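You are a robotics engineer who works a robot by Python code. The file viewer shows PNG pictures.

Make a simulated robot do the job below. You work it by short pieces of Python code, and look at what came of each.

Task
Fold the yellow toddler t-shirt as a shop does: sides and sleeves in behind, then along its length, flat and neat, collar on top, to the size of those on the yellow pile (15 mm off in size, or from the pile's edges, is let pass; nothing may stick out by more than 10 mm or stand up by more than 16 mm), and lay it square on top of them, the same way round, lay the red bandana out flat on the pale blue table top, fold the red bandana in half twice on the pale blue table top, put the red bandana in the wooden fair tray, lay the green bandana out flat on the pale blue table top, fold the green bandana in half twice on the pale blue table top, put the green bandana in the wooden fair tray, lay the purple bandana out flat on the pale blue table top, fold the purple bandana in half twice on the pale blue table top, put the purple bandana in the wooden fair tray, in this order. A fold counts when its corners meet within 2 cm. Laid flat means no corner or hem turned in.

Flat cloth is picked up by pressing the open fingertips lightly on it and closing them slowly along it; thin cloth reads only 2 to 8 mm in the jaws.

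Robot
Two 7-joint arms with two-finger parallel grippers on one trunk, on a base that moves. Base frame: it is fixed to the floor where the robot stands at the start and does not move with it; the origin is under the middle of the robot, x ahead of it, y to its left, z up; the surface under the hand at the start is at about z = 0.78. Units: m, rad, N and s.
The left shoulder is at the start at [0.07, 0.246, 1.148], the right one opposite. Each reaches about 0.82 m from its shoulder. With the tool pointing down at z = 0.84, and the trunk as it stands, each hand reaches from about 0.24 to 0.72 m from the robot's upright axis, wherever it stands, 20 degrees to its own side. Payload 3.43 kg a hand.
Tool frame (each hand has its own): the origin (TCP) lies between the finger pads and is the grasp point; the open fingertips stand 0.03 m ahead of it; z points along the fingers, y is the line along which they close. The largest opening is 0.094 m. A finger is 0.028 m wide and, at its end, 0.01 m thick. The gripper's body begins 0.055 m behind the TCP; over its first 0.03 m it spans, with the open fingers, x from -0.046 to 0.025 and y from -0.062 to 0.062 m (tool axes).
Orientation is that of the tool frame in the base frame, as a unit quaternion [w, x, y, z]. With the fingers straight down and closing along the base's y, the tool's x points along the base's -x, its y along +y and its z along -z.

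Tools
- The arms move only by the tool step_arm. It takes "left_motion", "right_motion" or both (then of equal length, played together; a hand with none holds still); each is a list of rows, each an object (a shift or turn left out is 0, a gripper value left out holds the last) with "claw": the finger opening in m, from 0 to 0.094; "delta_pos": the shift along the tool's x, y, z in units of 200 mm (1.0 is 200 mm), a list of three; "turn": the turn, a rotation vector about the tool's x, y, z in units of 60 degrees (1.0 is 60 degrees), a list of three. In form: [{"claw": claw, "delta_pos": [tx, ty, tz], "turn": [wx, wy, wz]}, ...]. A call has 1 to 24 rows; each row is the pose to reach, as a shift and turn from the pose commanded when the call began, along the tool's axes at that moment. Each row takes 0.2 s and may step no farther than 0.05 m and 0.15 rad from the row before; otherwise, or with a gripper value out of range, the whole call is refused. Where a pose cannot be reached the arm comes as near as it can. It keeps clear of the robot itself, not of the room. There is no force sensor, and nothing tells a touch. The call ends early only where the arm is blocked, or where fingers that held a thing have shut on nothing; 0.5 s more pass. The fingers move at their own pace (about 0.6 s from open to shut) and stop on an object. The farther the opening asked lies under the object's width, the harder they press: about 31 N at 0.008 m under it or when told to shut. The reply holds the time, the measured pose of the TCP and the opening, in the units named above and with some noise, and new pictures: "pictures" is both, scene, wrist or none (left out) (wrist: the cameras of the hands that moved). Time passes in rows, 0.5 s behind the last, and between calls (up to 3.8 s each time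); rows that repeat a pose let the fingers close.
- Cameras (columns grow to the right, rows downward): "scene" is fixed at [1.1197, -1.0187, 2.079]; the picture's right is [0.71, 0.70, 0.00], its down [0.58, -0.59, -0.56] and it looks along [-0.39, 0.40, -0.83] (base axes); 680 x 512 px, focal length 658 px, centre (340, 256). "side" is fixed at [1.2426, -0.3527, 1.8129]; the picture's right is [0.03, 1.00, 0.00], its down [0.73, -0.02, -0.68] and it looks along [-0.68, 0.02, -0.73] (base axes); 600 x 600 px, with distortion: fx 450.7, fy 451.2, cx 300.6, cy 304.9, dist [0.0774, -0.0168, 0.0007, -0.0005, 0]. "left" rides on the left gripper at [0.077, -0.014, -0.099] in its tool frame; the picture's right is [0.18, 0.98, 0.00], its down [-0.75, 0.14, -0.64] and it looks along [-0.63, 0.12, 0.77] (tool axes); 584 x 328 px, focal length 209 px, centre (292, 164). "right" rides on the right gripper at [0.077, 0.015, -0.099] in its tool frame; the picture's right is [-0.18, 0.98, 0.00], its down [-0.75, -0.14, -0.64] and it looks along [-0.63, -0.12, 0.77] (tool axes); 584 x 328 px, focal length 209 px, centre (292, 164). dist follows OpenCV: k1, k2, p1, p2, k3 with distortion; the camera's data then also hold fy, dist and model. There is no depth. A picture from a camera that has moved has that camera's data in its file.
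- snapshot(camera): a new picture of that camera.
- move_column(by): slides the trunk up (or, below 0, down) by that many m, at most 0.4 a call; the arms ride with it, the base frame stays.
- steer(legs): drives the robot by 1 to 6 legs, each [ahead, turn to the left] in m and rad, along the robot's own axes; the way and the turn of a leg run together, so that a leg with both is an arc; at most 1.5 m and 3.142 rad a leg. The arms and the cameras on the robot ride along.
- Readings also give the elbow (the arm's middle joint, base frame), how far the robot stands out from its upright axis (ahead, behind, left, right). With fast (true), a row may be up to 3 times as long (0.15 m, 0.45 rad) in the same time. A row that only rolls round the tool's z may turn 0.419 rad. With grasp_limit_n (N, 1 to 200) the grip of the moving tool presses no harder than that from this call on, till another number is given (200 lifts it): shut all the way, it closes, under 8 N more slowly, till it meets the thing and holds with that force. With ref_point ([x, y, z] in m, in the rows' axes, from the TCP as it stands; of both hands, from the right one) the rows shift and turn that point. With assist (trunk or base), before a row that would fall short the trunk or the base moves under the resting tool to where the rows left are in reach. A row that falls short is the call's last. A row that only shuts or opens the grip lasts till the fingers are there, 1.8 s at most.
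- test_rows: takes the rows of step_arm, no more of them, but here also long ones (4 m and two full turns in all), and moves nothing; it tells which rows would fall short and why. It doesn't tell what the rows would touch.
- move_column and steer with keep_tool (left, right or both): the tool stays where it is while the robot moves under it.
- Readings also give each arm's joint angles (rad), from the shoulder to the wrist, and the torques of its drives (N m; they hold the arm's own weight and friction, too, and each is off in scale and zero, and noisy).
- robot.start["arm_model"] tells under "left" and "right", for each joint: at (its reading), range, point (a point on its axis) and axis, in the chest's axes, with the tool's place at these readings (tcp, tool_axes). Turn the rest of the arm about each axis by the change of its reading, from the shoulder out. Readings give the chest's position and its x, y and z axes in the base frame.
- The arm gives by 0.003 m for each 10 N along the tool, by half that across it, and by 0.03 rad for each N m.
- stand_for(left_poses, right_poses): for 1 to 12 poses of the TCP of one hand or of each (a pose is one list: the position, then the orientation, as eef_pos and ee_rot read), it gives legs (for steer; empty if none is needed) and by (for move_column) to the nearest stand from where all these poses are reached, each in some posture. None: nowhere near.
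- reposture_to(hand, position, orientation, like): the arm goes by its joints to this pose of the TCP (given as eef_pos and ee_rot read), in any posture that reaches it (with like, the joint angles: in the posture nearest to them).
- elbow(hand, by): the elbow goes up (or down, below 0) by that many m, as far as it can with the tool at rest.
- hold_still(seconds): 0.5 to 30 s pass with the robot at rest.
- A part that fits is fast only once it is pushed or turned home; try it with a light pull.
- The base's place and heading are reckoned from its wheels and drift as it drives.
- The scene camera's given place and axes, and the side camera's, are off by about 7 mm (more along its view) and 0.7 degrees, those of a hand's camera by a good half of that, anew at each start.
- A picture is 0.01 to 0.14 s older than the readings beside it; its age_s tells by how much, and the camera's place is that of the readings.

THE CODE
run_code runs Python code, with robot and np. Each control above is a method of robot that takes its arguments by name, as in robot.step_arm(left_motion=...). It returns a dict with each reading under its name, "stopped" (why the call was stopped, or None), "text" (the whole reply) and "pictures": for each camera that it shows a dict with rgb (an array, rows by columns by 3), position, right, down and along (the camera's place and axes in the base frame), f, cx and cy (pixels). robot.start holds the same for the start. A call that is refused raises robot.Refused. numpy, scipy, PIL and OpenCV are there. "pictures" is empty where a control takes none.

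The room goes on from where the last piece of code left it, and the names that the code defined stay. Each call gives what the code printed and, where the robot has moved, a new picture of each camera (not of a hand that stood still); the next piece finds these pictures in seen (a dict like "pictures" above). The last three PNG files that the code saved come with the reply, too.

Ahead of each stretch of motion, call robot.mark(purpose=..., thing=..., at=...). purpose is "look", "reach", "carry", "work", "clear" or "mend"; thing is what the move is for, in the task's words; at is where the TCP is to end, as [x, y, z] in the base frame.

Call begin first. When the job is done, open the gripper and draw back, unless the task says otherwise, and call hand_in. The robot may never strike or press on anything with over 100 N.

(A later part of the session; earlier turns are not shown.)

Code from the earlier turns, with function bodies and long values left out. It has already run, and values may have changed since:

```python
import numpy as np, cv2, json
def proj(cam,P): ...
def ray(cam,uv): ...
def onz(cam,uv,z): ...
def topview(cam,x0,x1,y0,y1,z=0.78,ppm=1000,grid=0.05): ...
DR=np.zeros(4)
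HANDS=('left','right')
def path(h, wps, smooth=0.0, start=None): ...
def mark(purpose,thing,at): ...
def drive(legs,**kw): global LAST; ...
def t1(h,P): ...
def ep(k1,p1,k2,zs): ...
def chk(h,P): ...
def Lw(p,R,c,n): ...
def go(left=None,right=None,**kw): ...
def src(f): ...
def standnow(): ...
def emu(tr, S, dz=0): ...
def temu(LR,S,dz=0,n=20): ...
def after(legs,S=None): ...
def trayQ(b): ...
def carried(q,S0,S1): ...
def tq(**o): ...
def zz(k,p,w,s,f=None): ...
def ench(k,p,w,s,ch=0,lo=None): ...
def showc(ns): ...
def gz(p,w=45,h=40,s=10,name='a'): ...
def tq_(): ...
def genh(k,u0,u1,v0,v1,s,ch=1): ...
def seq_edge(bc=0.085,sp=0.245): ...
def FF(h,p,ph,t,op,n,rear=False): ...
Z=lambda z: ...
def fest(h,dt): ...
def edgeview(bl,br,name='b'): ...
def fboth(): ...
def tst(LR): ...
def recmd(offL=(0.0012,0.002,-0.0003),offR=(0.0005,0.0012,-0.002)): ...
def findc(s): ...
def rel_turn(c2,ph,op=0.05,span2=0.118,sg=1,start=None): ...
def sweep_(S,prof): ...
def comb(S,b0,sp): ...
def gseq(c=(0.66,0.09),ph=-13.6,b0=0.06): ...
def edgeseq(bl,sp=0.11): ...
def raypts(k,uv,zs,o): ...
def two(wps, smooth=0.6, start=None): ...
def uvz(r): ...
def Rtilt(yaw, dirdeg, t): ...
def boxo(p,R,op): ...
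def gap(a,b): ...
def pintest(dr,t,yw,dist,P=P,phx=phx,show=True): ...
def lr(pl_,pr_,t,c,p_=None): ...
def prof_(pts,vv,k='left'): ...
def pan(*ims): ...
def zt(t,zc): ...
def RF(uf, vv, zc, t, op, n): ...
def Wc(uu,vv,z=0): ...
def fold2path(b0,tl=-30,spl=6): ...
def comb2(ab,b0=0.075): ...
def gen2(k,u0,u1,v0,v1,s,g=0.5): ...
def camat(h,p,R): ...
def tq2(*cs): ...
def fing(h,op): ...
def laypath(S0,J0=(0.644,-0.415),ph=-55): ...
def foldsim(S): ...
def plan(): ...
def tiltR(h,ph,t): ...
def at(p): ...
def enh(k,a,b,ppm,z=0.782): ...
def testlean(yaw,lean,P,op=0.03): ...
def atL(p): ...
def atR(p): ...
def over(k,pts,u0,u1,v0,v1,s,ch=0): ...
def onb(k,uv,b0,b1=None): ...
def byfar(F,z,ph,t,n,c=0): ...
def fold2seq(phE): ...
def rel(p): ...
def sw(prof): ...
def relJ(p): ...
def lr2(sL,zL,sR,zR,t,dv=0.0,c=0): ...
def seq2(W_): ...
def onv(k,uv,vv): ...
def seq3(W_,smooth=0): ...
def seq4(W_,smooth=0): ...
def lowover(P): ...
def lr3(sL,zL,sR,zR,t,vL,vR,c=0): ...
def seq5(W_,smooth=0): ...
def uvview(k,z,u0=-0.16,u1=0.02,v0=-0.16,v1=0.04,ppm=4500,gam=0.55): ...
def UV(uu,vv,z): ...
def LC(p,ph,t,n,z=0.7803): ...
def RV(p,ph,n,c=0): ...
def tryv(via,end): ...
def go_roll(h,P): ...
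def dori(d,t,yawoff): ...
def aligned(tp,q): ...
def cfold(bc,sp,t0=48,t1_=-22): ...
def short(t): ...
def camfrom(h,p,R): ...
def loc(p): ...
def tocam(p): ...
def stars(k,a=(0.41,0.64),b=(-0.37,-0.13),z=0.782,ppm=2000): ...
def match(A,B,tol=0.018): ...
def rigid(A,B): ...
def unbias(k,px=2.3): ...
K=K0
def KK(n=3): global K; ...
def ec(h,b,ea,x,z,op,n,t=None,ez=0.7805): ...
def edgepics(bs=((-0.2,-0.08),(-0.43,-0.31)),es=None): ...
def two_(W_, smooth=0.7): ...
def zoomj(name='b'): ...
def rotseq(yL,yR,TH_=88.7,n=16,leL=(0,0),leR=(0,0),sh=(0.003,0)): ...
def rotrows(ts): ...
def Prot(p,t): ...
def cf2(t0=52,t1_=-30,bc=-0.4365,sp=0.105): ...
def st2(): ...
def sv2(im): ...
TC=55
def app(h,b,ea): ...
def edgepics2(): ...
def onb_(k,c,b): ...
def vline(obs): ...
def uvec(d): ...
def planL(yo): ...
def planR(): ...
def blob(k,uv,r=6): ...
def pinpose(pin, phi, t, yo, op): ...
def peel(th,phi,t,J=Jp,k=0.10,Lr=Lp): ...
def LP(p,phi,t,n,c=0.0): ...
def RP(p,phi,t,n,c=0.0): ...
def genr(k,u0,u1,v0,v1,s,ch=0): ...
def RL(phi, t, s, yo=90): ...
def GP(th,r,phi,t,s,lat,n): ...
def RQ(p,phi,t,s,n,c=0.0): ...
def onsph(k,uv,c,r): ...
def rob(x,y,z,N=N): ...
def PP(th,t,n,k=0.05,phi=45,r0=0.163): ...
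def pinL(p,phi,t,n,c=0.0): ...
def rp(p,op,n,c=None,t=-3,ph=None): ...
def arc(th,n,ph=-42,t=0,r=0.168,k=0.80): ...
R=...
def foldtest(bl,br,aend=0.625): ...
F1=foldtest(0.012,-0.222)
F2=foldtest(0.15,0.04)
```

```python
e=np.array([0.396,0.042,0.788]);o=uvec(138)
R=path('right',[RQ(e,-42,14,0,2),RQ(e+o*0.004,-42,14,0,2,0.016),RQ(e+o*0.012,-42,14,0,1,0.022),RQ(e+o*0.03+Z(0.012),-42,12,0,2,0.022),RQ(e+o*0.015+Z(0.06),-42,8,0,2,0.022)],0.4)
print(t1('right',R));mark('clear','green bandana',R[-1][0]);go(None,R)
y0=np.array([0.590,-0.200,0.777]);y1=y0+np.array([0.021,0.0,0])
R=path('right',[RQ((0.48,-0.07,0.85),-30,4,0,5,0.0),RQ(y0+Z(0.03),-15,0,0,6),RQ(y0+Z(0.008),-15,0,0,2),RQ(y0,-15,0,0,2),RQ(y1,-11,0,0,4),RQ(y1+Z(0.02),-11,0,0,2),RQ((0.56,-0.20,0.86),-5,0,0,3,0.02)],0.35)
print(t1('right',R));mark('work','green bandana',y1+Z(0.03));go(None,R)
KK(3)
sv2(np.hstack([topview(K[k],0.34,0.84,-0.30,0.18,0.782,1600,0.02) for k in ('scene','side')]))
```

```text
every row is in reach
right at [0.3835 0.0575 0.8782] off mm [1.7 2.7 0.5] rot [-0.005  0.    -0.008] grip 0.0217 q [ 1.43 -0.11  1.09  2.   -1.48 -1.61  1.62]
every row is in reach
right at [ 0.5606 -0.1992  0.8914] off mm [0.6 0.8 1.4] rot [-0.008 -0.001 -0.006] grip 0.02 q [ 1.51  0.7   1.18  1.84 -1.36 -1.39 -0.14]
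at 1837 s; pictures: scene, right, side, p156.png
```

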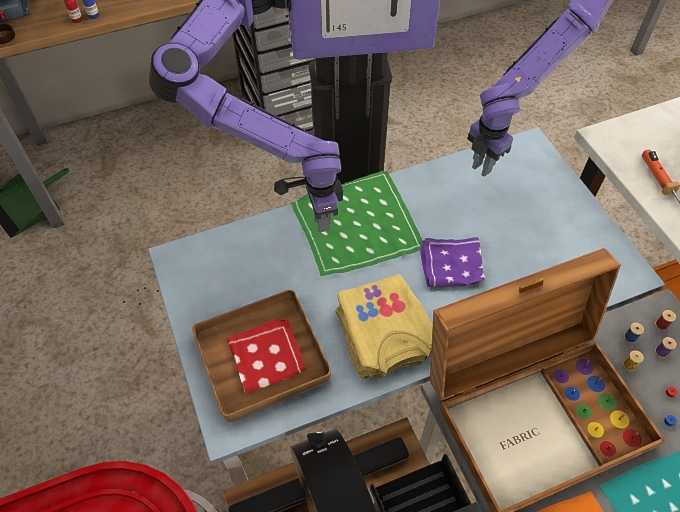

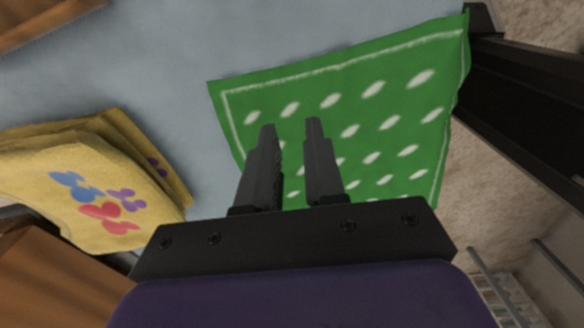

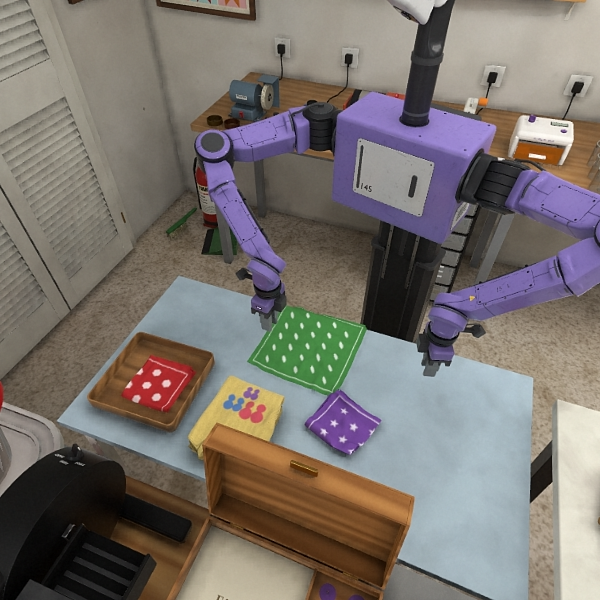

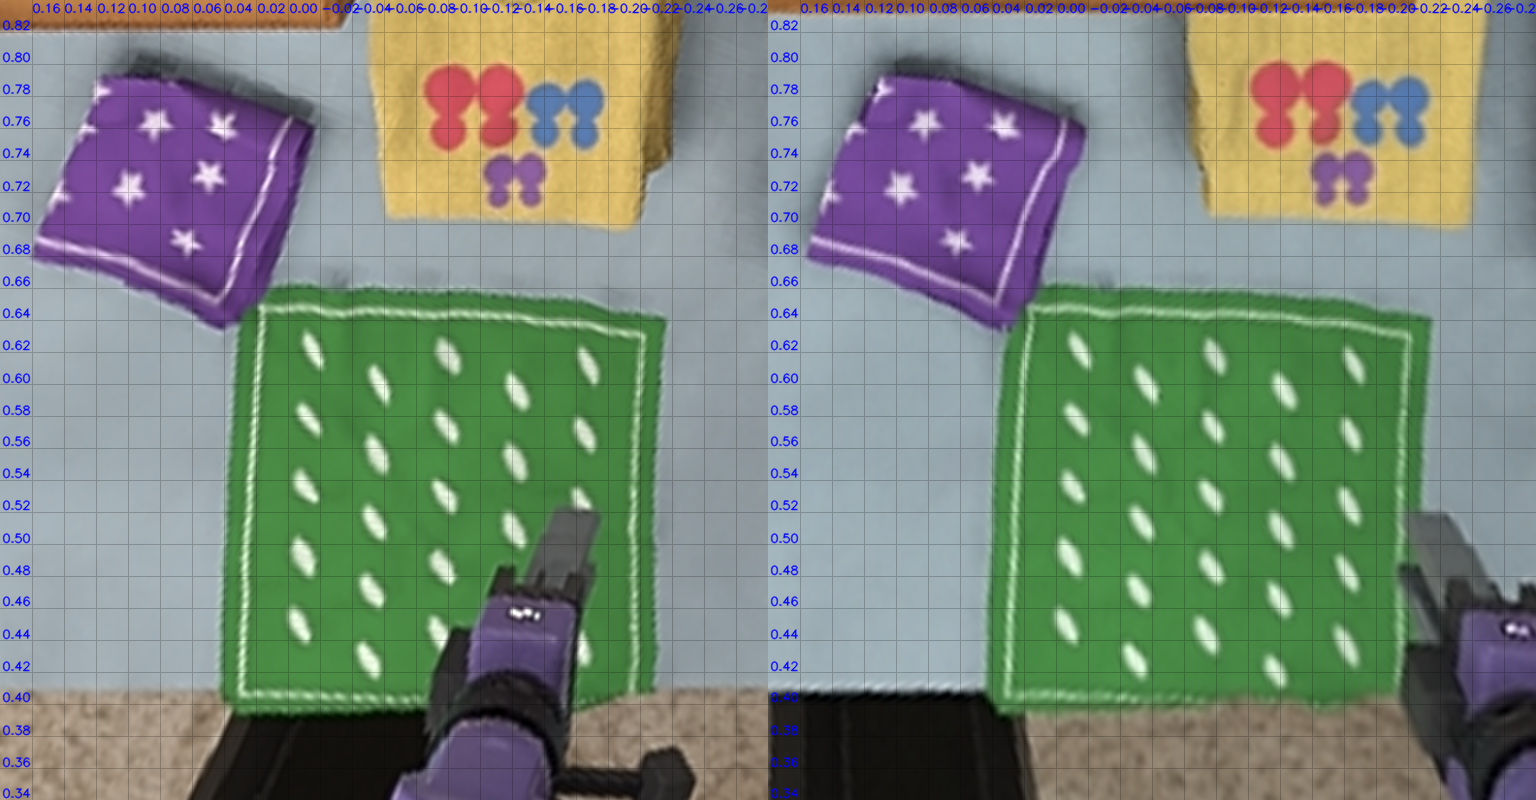

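```python
from scipy.optimize import minimize
def roll(S,legs):
    x,y,h=S[0],S[1],np.radians(S[2]);P=[]
    for d,th in legs:
        for k in range(10):
            x+=d/10*np.cos(h+th/20);y+=d/10*np.sin(h+th/20);h+=th/10;P.append((x,y,np.degrees(h)))
    return np.array(P)
def plan(G,amax=0.27,nl=3,w=0.30):
    S=standnow();best=None;rng=np.random.default_rng(0)
    for it in range(25):
        def f(v):
            l=v.reshape(-1,2);P=roll(S,l);e=P[-1]-G
            return np.sum(np.sqrt(l[:,0]**2+(w*l[:,1])**2+1e-6))+3e3*(e[0]**2+e[1]**2+(0.3*np.radians(e[2]))**2)+300*np.sum(np.clip(P[:,0]-amax,0,None)**2)
        r=minimize(f,rng.normal(0,1,(nl,2)).ravel()*np.tile([0.1,0.6],nl),method='BFGS')
        if best is None or r.fun<best.fun:best=r
    l=best.x.reshape(-1,2);P=roll(S,l);print(np.round(l,3),np.round(P[-1],3),'a',np.round([P[:,0].min(),P[:,0].max()],2),'h',np.round([P[:,2].min(),P[:,2].max()]));return [[round(float(a),4),round(float(b),4)] for a,b in l if abs(a)>0.002 or abs(b)>0.005]
legs=plan(np.array([0.148,-0.095,0]))
mark('reach','green bandana',(0.42,-0.10,0.83));drive(legs);print(standnow())
```

```text
[[-0.035 -0.862]
 [ 0.264  0.177]
 [-0.142  0.935]] [ 0.148 -0.095 -0.007] a [0.13 0.27] h [-64.  -0.]
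[0.0961, -0.1406, -0.424] [0.5, 0.27, 0.57, 0.49]
left at [0.4769 0.1702 0.8874] off mm [ 1.   1.3 -2.6] rot [-0.013 -0.002 -0.004] grip 0.0203 q [ 2.19  1.02  0.27  2.33 -1.63 -0.94  0.49]
right at [ 0.5947 -0.2436  0.8916] off mm [0.1 1.4 1.6] rot [-0.005 -0.004 -0.008] grip 0.02 q [ 1.51  0.7   1.17  1.85 -1.36 -1.38 -0.14]
[ 0.14834392 -0.09667247 -0.9607609   1.2433    ]
at 1844 s; pictures: scene, right, left, side
```

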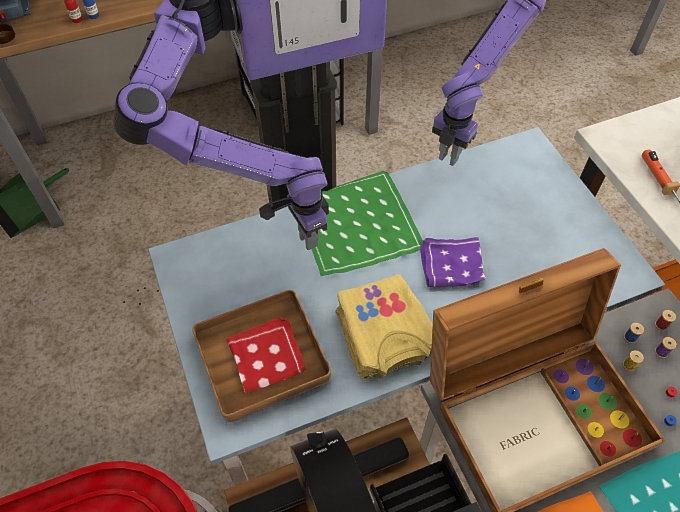

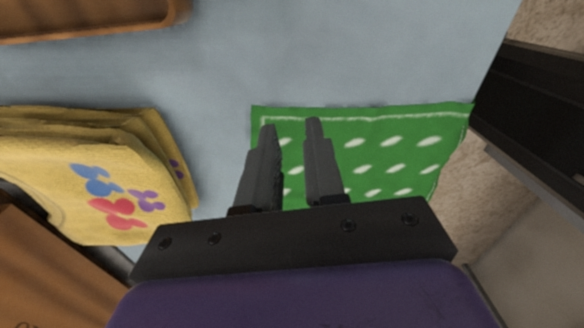

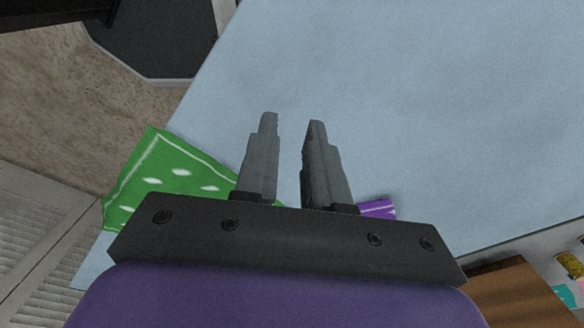

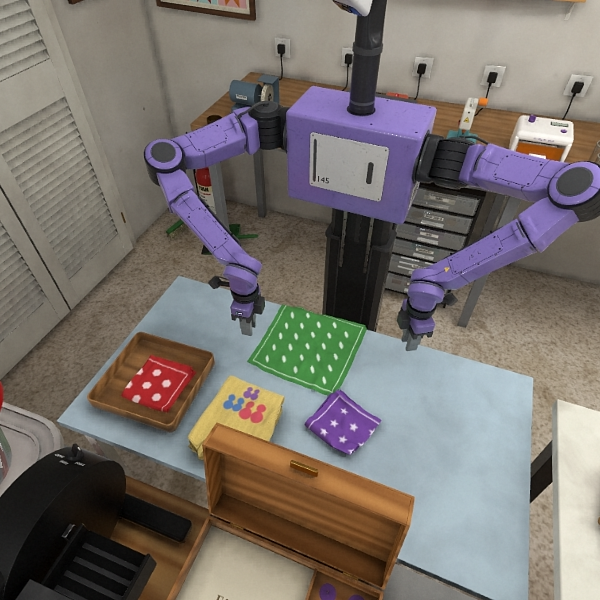

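```python
bl,br=0.022,-0.209
L=path('left',[Lw(np.array([0.43,0.08,0.835]),tiltR('left',0,30),0.05,7),ec('left',bl,0.407,-0.045,0.005,0.07,6,t=52),ec('left',bl,0.407,-0.035,-0.022,0.07,3)],0.7)
R=path('right',[Lw(np.array([0.44,-0.225,0.84]),tiltR('right',0,30),0.05,7),ec('right',br,0.407,-0.055,0.0,0.07,6,t=52),ec('right',br,0.407,-0.045,-0.038,0.075,3)],0.7)
r=tst((L,R));print(r[:300],chk('left',L),chk('right',R))
mark('reach','green bandana',L[-1][0]);go(L,R)
KK(4)
def ep(bs,eas=(0.407,0.407)):
    o=[]
    for k,b,ea in zip(HANDS,bs,eas):
        im=np.ascontiguousarray(genh(k,200,380,30,190,5))
        for z,col in((0.7805,(255,255,0)),):
            q=(proj(K[k],np.array([(ea,bb,z) for bb in np.linspace(b-0.06,b+0.06,10)]))-[200,30])*5;cv2.polylines(im,[q.astype(np.int32)],False,col,1,cv2.LINE_AA)
        o.append(im)
    sv2(np.hstack(o))
ep((bl,br))
sv2(np.hstack([topview(K[k],0.42,0.70,-0.28,0.08,0.782,2000,0.02) for k in ('left','right')]))
```

```text
left hand would fall short: row 5, 6, 7, 8, 9 (row 5: joint 4 at its end (1 is at the shoulder); short by 0.014 m and 0.105 rad; another posture of the arm reaches the last pose; with assist the robot looks for a place from which the rows are in reach) [0.016 0.111] [0.025 0.078]
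Traceback (most recent call last):
  File "code857", line 5, in <module>
    mark('reach','green bandana',L[-1][0]);go(L,R)
                                           ~~^^^^^
  File "code257", line 7, in go
    return _go0(left,right,**kw)
  File "code64", line 12, in go
    if 'every row is in reach' not in r['text']: raise RuntimeError(r['text'])
                                                 ^^^^^^^^^^^^^^^^^^^^^^^^^^^^^
RuntimeError: left hand would fall short: row 5, 6, 7, 8, 9 (row 5: joint 4 at its end (1 is at the shoulder); short by 0.014 m and 0.105 rad; another posture of the arm reaches the last pose; with assist the robot looks for a place from which the rows are in reach)
at 1844 s; pictures: scene, side
```

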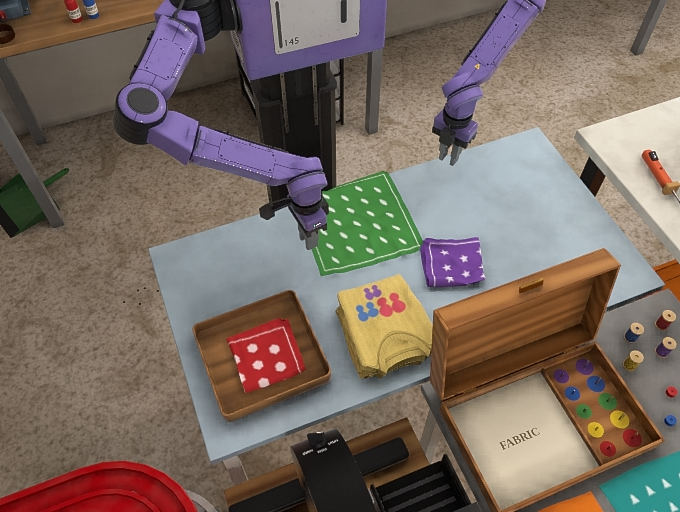

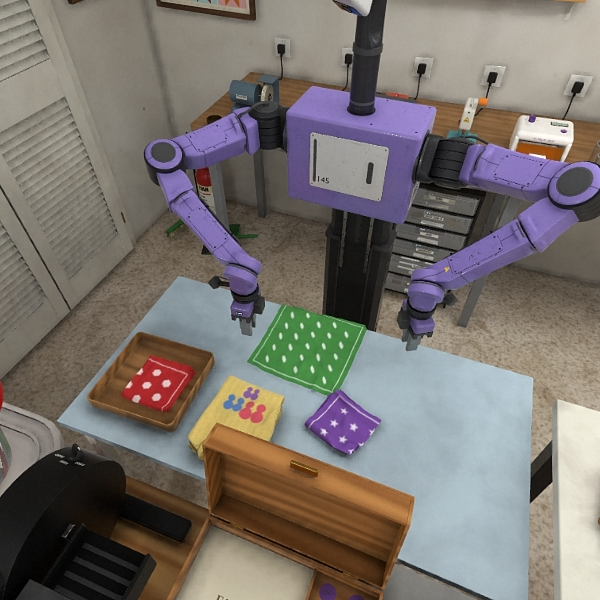

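```python
L=path('left',[Lw(np.array([0.465,0.03,0.82]),tiltR('left',0,15),0.04,6),Lw(np.array([0.40,bl,0.815]),tiltR('left',0,42),0.06,4),ec('left',bl,0.407,-0.045,0.0,0.07,3,t=53),ec('left',bl,0.407,-0.035,-0.022,0.07,3)],0.7)
R=path('right',[Lw(np.array([0.47,-0.215,0.825]),tiltR('right',0,18),0.04,6),Lw(np.array([0.395,br,0.815]),tiltR('right',0,42),0.06,4),ec('right',br,0.407,-0.055,-0.005,0.07,3,t=53),ec('right',br,0.407,-0.045,-0.038,0.075,3)],0.7)
r=tst((L,R));print(r[:300],chk('left',L),chk('right',R))
def ep(bs,eas=(0.407,0.407)):
    o=[]
    for k,b,ea in zip(HANDS,bs,eas):
        im=np.ascontiguousarray(genh(k,200,380,30,190,5))
        for z,col in((0.7805,(255,255,0)),):
            q=(proj(K[k],np.array([(ea,bb,z) for bb in np.linspace(b-0.06,b+0.06,10)]))-[200,30])*5;cv2.polylines(im,[q.astype(np.int32)],False,col,1,cv2.LINE_AA)
        o.append(im)
    sv2(np.hstack(o))
if r.startswith('every'):
    mark('reach','green bandana',L[-1][0]);go(L,R)
    KK(4);ep((bl,br))
    sv2(np.hstack([topview(K[k],0.38,0.70,-0.28,0.08,0.782,2000,0.02) for k in ('left','right')]))
```

```text
every row is in reach [0.024 0.118] [0.024 0.105]
left at [0.3681 0.0224 0.8036] off mm [ 0.6  0.4 -0.8] rot [-0.017 -0.004 -0.001] grip 0.0702 q [ 0.96  0.33  0.57  2.14 -2.42 -2.54  1.9 ]
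right at [ 0.3597 -0.2062  0.7912] off mm [0.8 2.8 0.8] rot [-0.011 -0.007 -0.004] grip 0.076 q [ 0.82  0.39  0.69  2.07 -2.62 -2.44  1.66]
at 1848 s; pictures: scene, right, left, side, p157.png, p158.png
```

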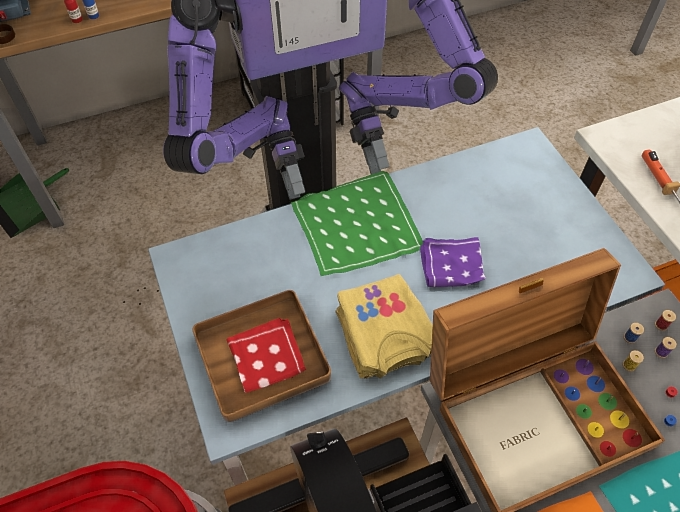

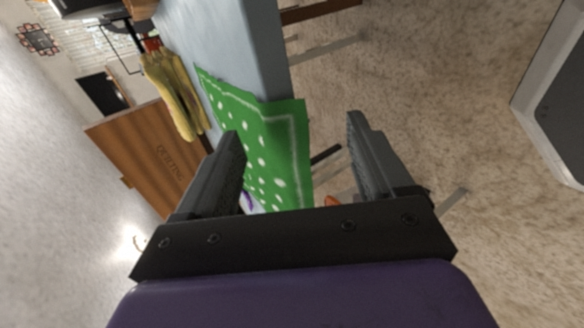

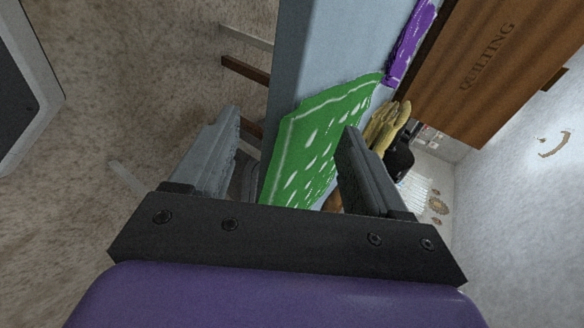

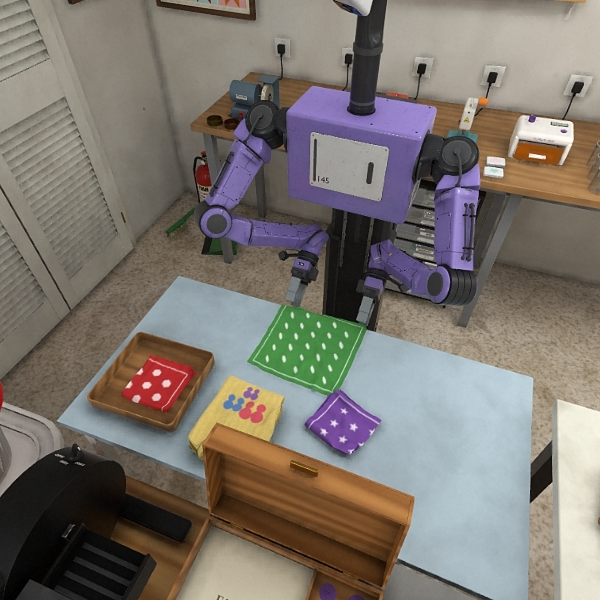

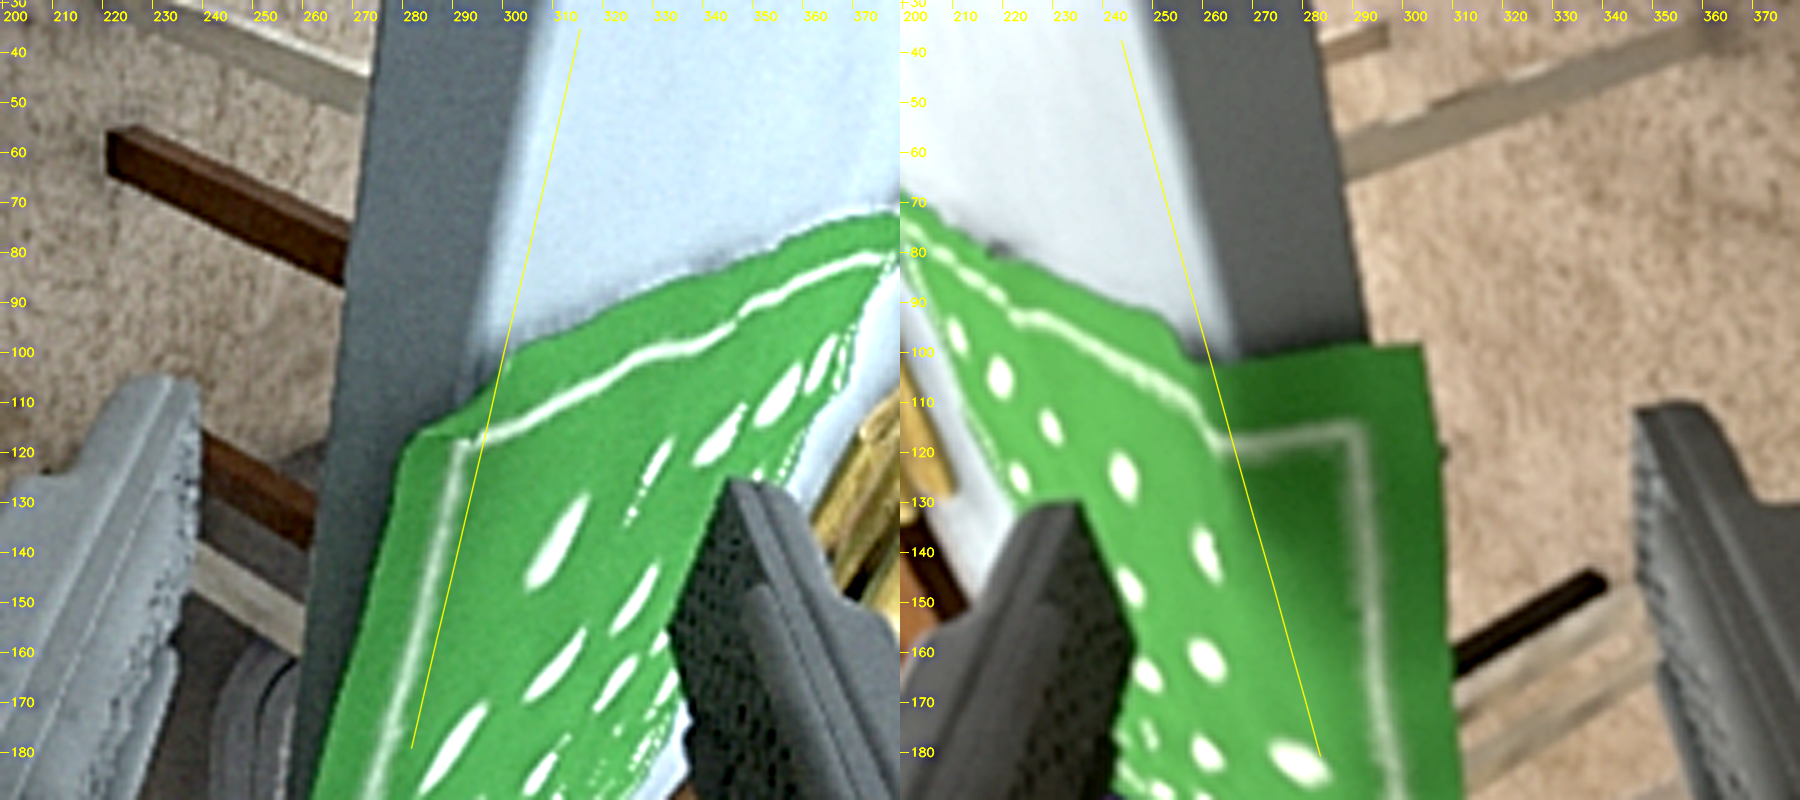

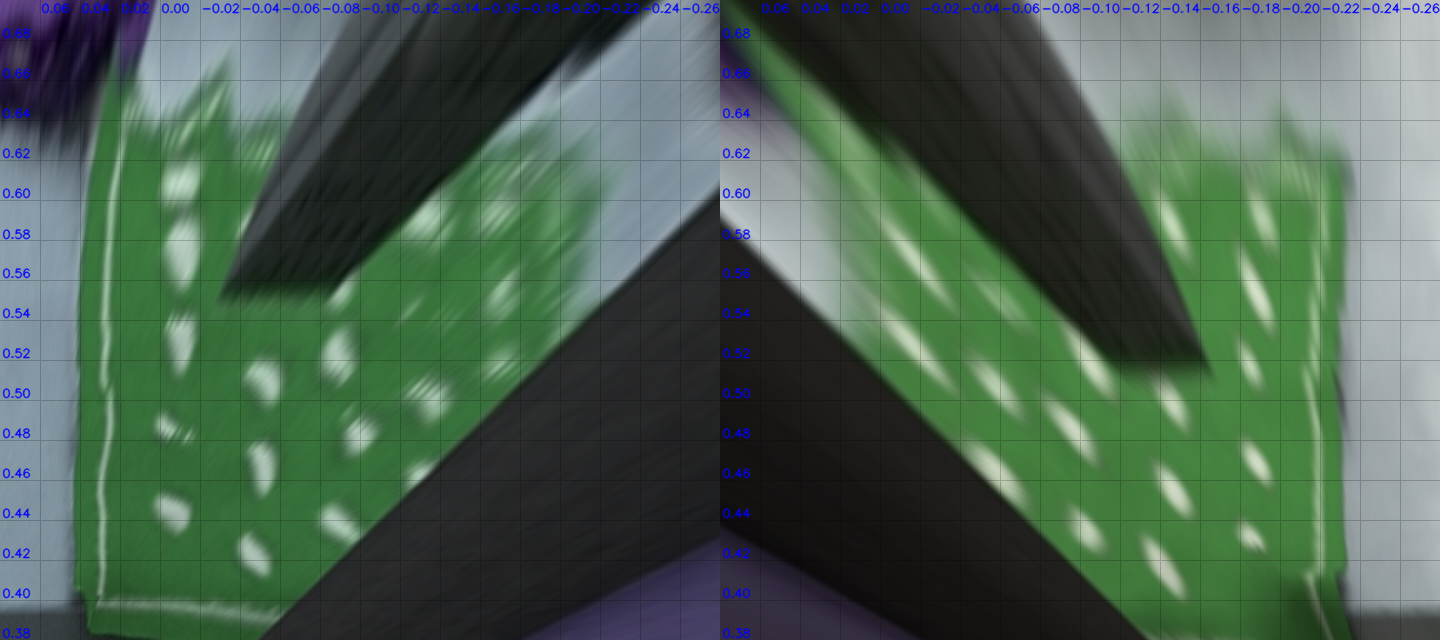

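```python
DR[0]+=0.005;KK(4)
def onb(k,uv,b):
    r=ray(K[k],np.array(uv,float));return K[k]['position']+r*(b-K[k]['position'][1])/r[1]
for b in(-0.227,-0.231,-0.235):print('X',np.round(onb('right',(304,98),b),4),'bend',np.round(onb('right',(259,101),b),4),'mid',np.round(onb('right',(280,100),b),4))
for b in(0.038,0.042):print('Z',np.round(onb('left',(281,117),b),4),np.round(onb('left',(303,100),b),4))
print('Z tq',tq(left=(281,117),scene=(387,171.5),side=(366.5,324.5)))
for k,uv in(('left',(298,80)),('left',(271,80)),('right',(261,80)),('right',(290,80))):
    r=ray(K[k],np.array(uv,float));c=K[k]['position'];print(k,np.round(c+r*(0.407-c[0])/r[0],4))
sv2(np.hstack([genh('scene',280,400,160,220,8),genh('side',270,380,285,345,8)]))
```

```text
X [ 0.3937 -0.227   0.7564] bend [ 0.4203 -0.227   0.7794] mid [ 0.4067 -0.227   0.7687]
X [ 0.3851 -0.231   0.762 ] bend [ 0.4098 -0.231   0.7834] mid [ 0.3972 -0.231   0.7734]
X [ 0.3765 -0.235   0.7676] bend [ 0.3993 -0.235   0.7874] mid [ 0.3877 -0.235   0.7782]
Z [0.3862 0.038  0.7831] [0.4224 0.038  0.7767]
Z [0.3797 0.042  0.7872] [0.4136 0.042  0.7812]
Z tq (array([0.3929, 0.0387, 0.7804]), [4.1, 6.7, 3.5])
left [0.407  0.0559 0.7776]
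left [0.407  0.0482 0.756 ]
right [ 0.407  -0.2446  0.779 ]
right [ 0.407  -0.2377  0.7573]
at 1848 s; pictures: p159.png
```

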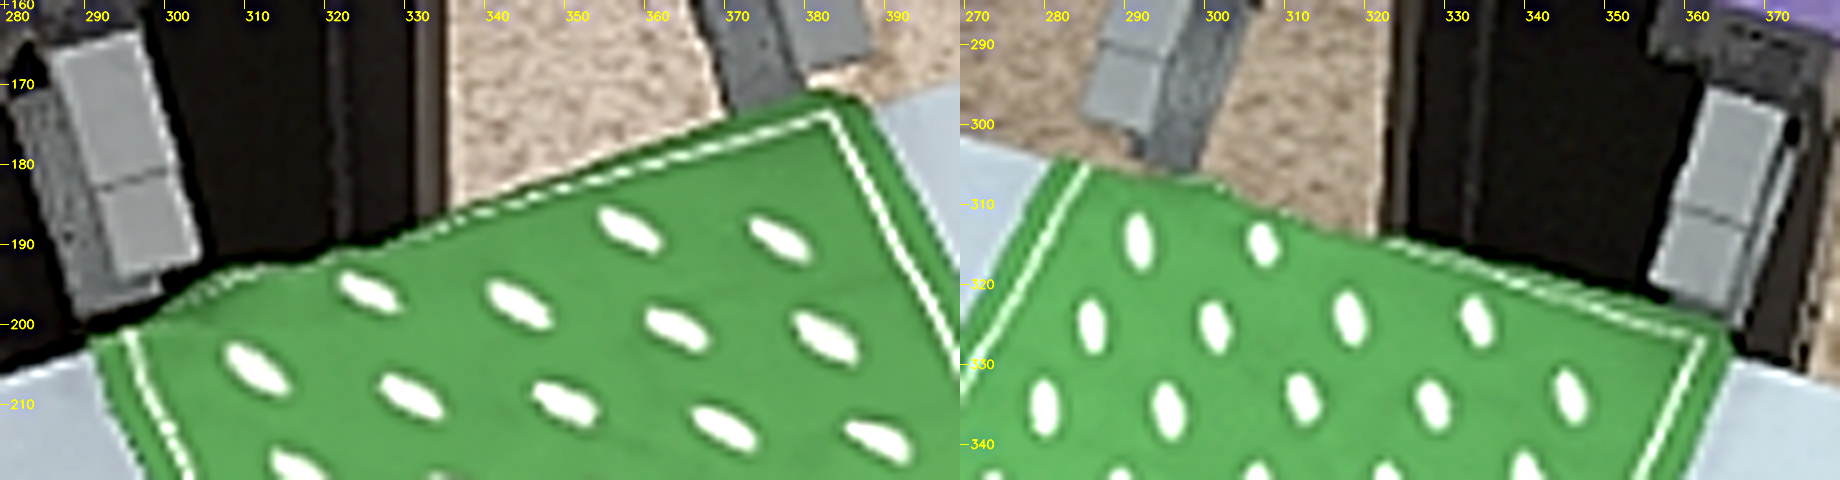

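```python
bl,br=0.022,-0.216;ea=0.407
L=path('left',[ec('left',bl,ea,-0.006,-0.018,0.06,3),ec('left',bl,ea,-0.0045,-0.004,0.045,3),ec('left',bl,ea,-0.004,-0.0005,0.02,3),ec('left',bl,ea,-0.004,0.0,0.002,2)[:2]+(0.0,2),ec('left',bl,ea,-0.004,0.0,0.002,2)[:2]+(0.0,2)],0.0)
R=path('right',[ec('right',br,ea,-0.007,-0.037,0.072,3),ec('right',br,ea,-0.006,-0.006,0.048,3),ec('right',br,ea,-0.005,-0.002,0.02,3),ec('right',br,ea,-0.005,-0.0015,0.002,2)[:2]+(0.0,2),ec('right',br,ea,-0.005,-0.0015,0.002,2)[:2]+(0.0,2)],0.0)
print(tst((L,R))[:200]);mark('reach','green bandana',L[-1][0]);go(L,R)
KK(3);ep((bl,br))
```

```text
every row is in reach
left at [0.3799 0.0218 0.8   ] off mm [ 0.9 -0.2  1.5] rot [-0.01  -0.015 -0.   ] grip 0.002 q [ 0.97  0.32  0.57  2.12 -2.42 -2.53  1.9 ]
right at [ 0.3785 -0.2136  0.7976] off mm [0.5 2.4 0.6] rot [-0.008 -0.002 -0.01 ] grip 0.002 q [ 0.92  0.37  0.64  2.11 -2.56 -2.43  1.71]
at 1850 s; pictures: scene, right, left, side, p160.png
```

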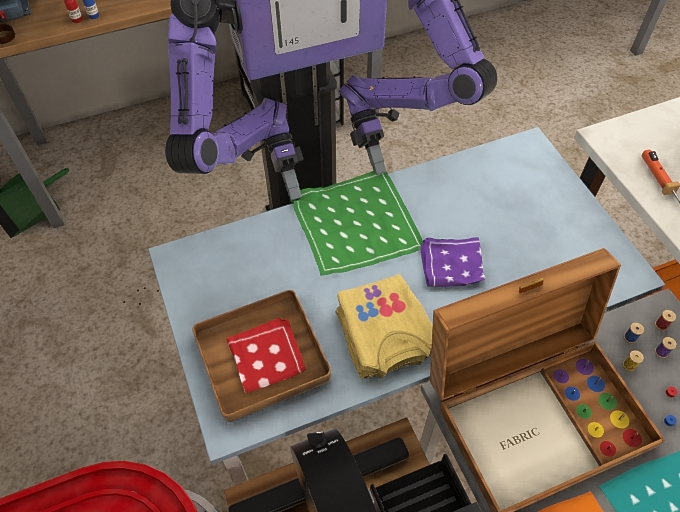

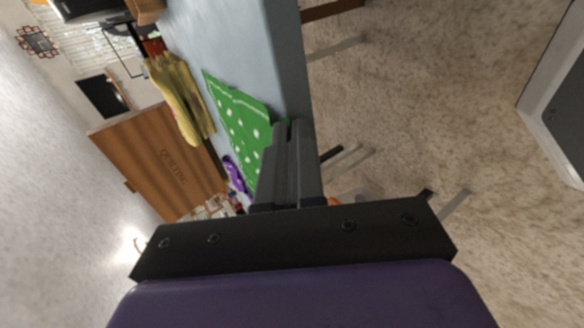

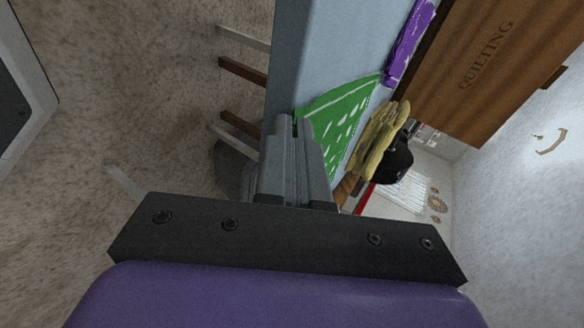

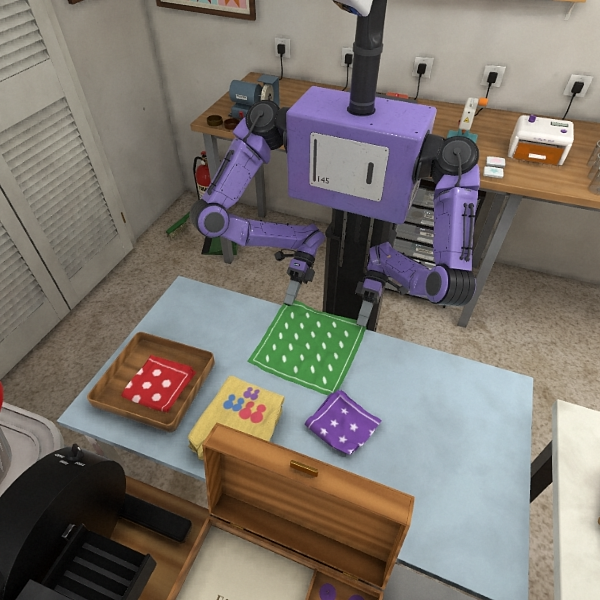

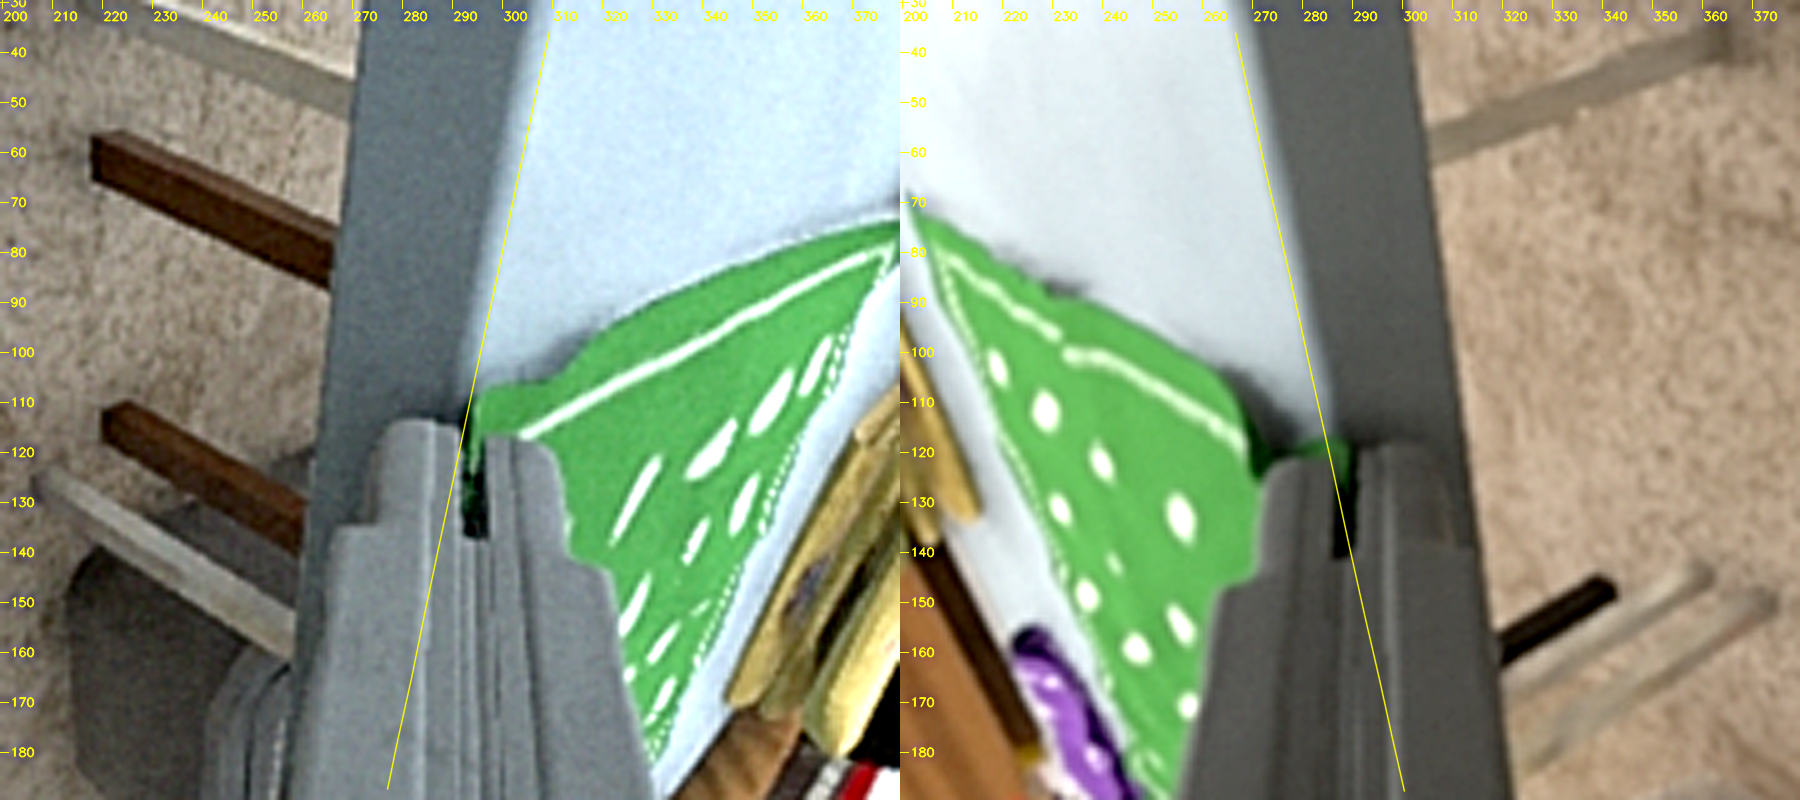

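```python
W=[(0.405,0.022,0.797,0.405,-0.215,0.797,50,0.0,2),(0.428,0.021,0.828,0.428,-0.215,0.825,38,0.0,3),(0.470,0.019,0.862,0.466,-0.216,0.856,20,0.0,3),(0.525,0.017,0.878,0.515,-0.217,0.869,3,0.0,3),(0.580,0.016,0.862,0.563,-0.218,0.855,-12,0.0,3),(0.620,0.015,0.825,0.598,-0.219,0.822,-24,0.0,3)]
L,R=two_(W,0.7);print(tst((L,R))[:200])
mark('work','green bandana',L[-1][0]);go(L,R)
KK(5)
sv2(np.hstack([genh('left',200,420,20,190,4),genh('right',170,390,20,190,4)]))
sv2(np.hstack([topview(K[k],0.48,0.80,-0.28,0.18,0.782,1700,0.02) for k in ('scene','side')]))
```

```text
every row is in reach
left at [0.6333 0.0159 0.8524] off mm [ 1.1  0.9 -0. ] rot [-0.012 -0.004 -0.001] grip 0.0017 q [ 1.56  0.3   0.9   1.23 -0.57 -1.45 -0.45]
right at [ 0.6105 -0.2175  0.8507] off mm [0.3 1.5 1.3] rot [-0.009 -0.004 -0.005] grip 0.002 q [ 1.48  0.36  1.04  1.31 -0.72 -1.52 -0.33]
at 1855 s; pictures: scene, right, left, side, p161.png, p162.png
```

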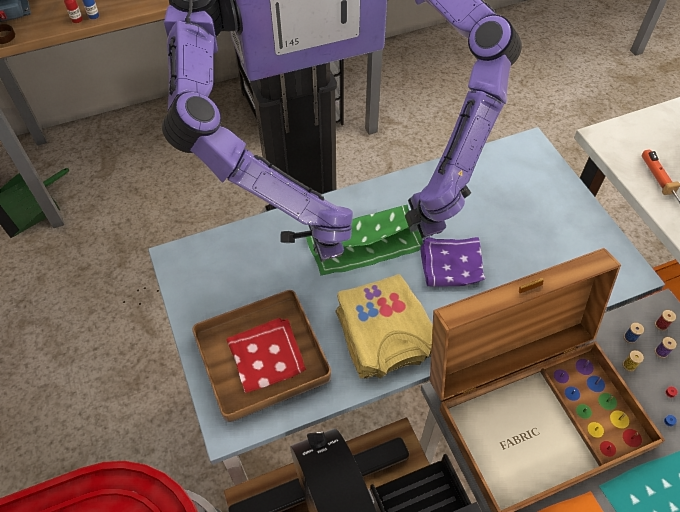

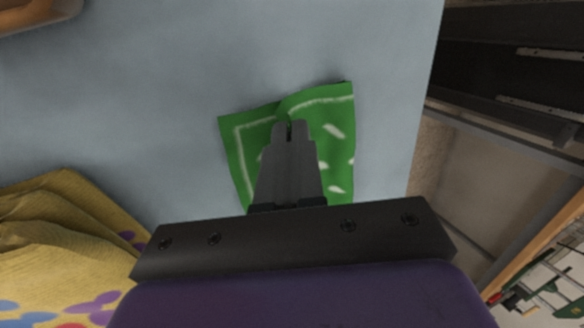

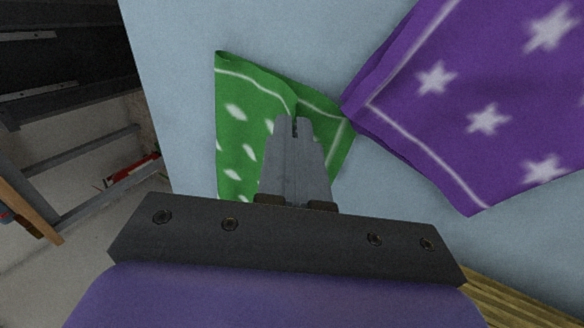

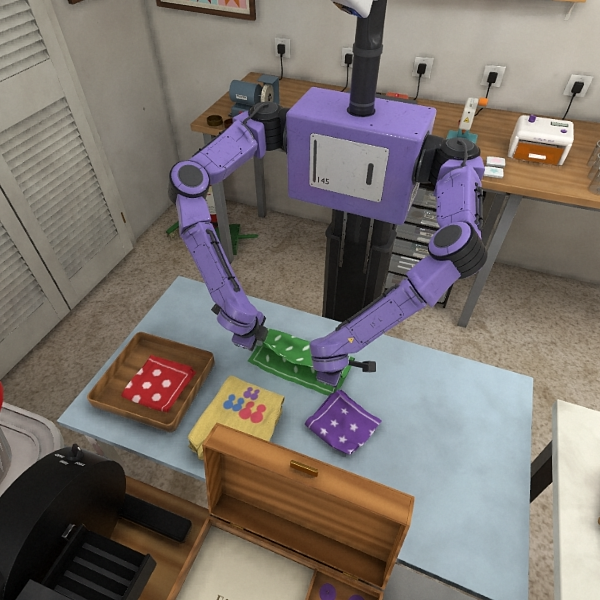

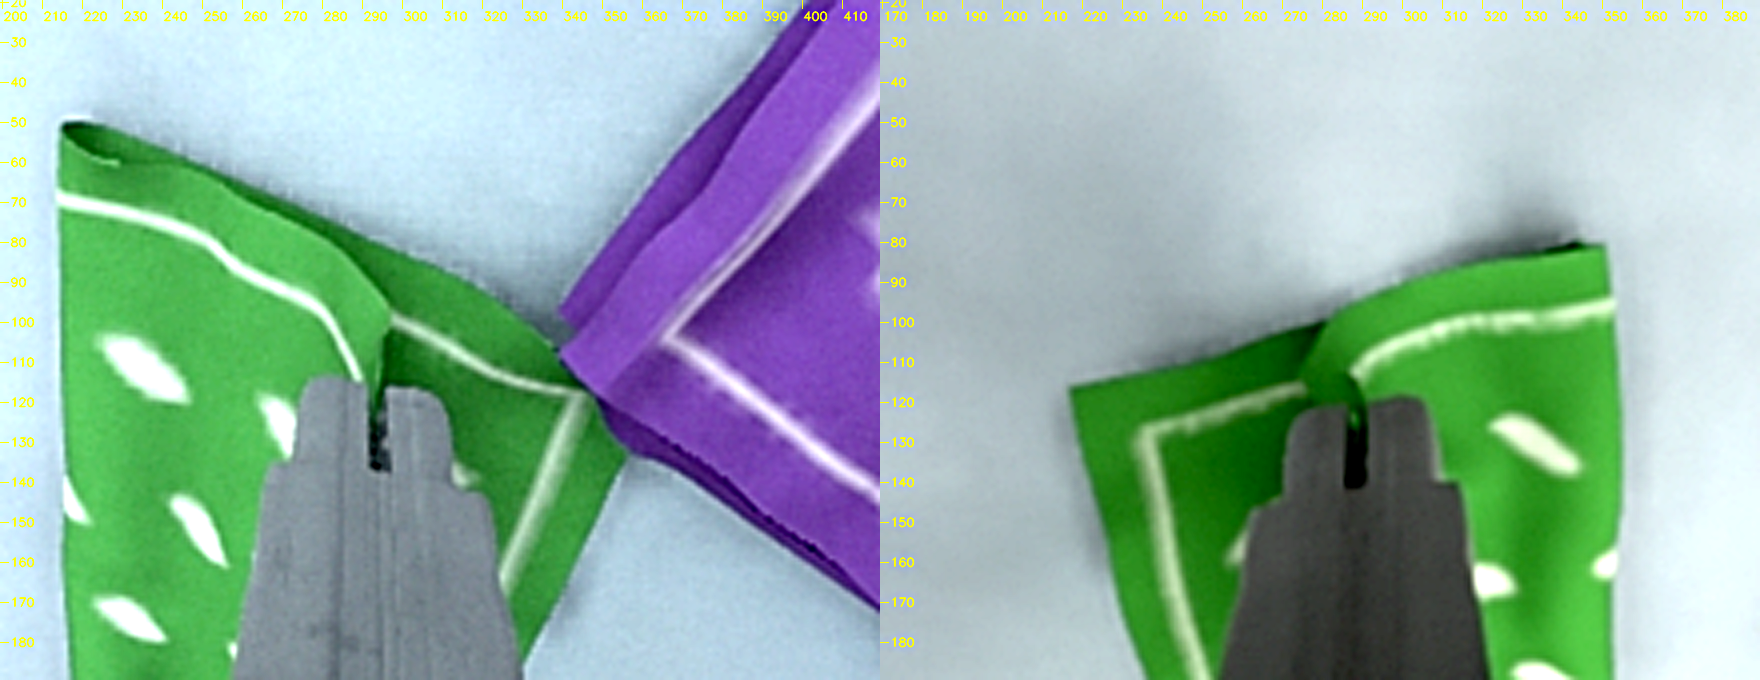

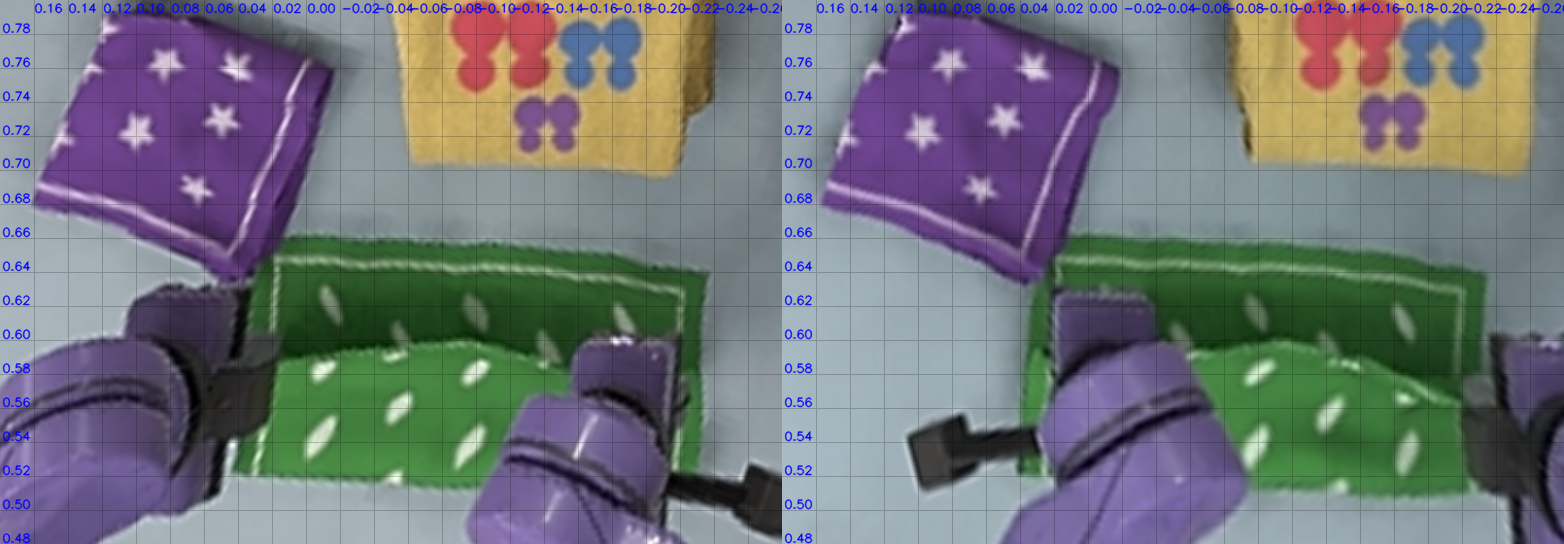

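```python
aL,aR,bL_,bR_=0.641,0.617,0.013,-0.2205
W=[(aL-0.007,bL_,0.814,aR-0.005,bR_,0.811,-28,0.0,2),(aL,bL_,0.797,aR,bR_,0.795,-31,0.0,3)]
L,R=two_(W,0.4);print(tst((L,R))[:200]);mark('work','green bandana',L[-1][0]);go(L,R)
W=[(aL+0.003,bL_,0.800,aR+0.003,bR_,0.798,-31,0.017,2),(aL+0.011,bL_-0.001,0.810,aR+0.013,bR_,0.807,-21,0.023,2),(aL+0.019,bL_-0.002,0.838,aR+0.025,bR_,0.832,-10,0.023,3),(aL+0.005,bL_-0.004,0.86,aR+0.012,bR_,0.86,-2,0.023,2)]
L,R=two_(W,0.4);mark('clear','green bandana',L[-1][0]);go(L,R)
KK(5)
sv2(np.hstack([genh('left',200,420,0,170,4),genh('right',170,390,0,170,4)]))
sv2(np.hstack([topview(K[k],0.48,0.80,-0.28,0.18,0.782,1700,0.02) for k in ('scene','side')]))
```

```text
every row is in reach
left at [0.6568 0.0133 0.8228] off mm [0.4 0.3 0.1] rot [-0.009 -0.005  0.   ] grip 0.0017 q [ 1.37  0.12  0.93  0.78 -0.37 -1.71 -0.55]
right at [ 0.6321 -0.2191  0.8226] off mm [-0.4  1.4  1.9] rot [-0.004 -0.004 -0.003] grip 0.002 q [ 1.35  0.21  1.06  0.93 -0.54 -1.71 -0.45]
left at [0.6474 0.01   0.8896] off mm [ 0.4  1.  -0.4] rot [-0.016 -0.001 -0.006] grip 0.0226 q [ 1.8   0.39  0.81  1.62 -1.   -1.06 -0.24]
right at [ 0.63   -0.2195  0.8918] off mm [-0.1  1.   1.8] rot [-0.005 -0.003 -0.01 ] grip 0.0229 q [ 1.69  0.5   0.98  1.68 -1.14 -1.23 -0.12]
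at 1859 s; pictures: scene, right, left, side, p163.png, p164.png
```

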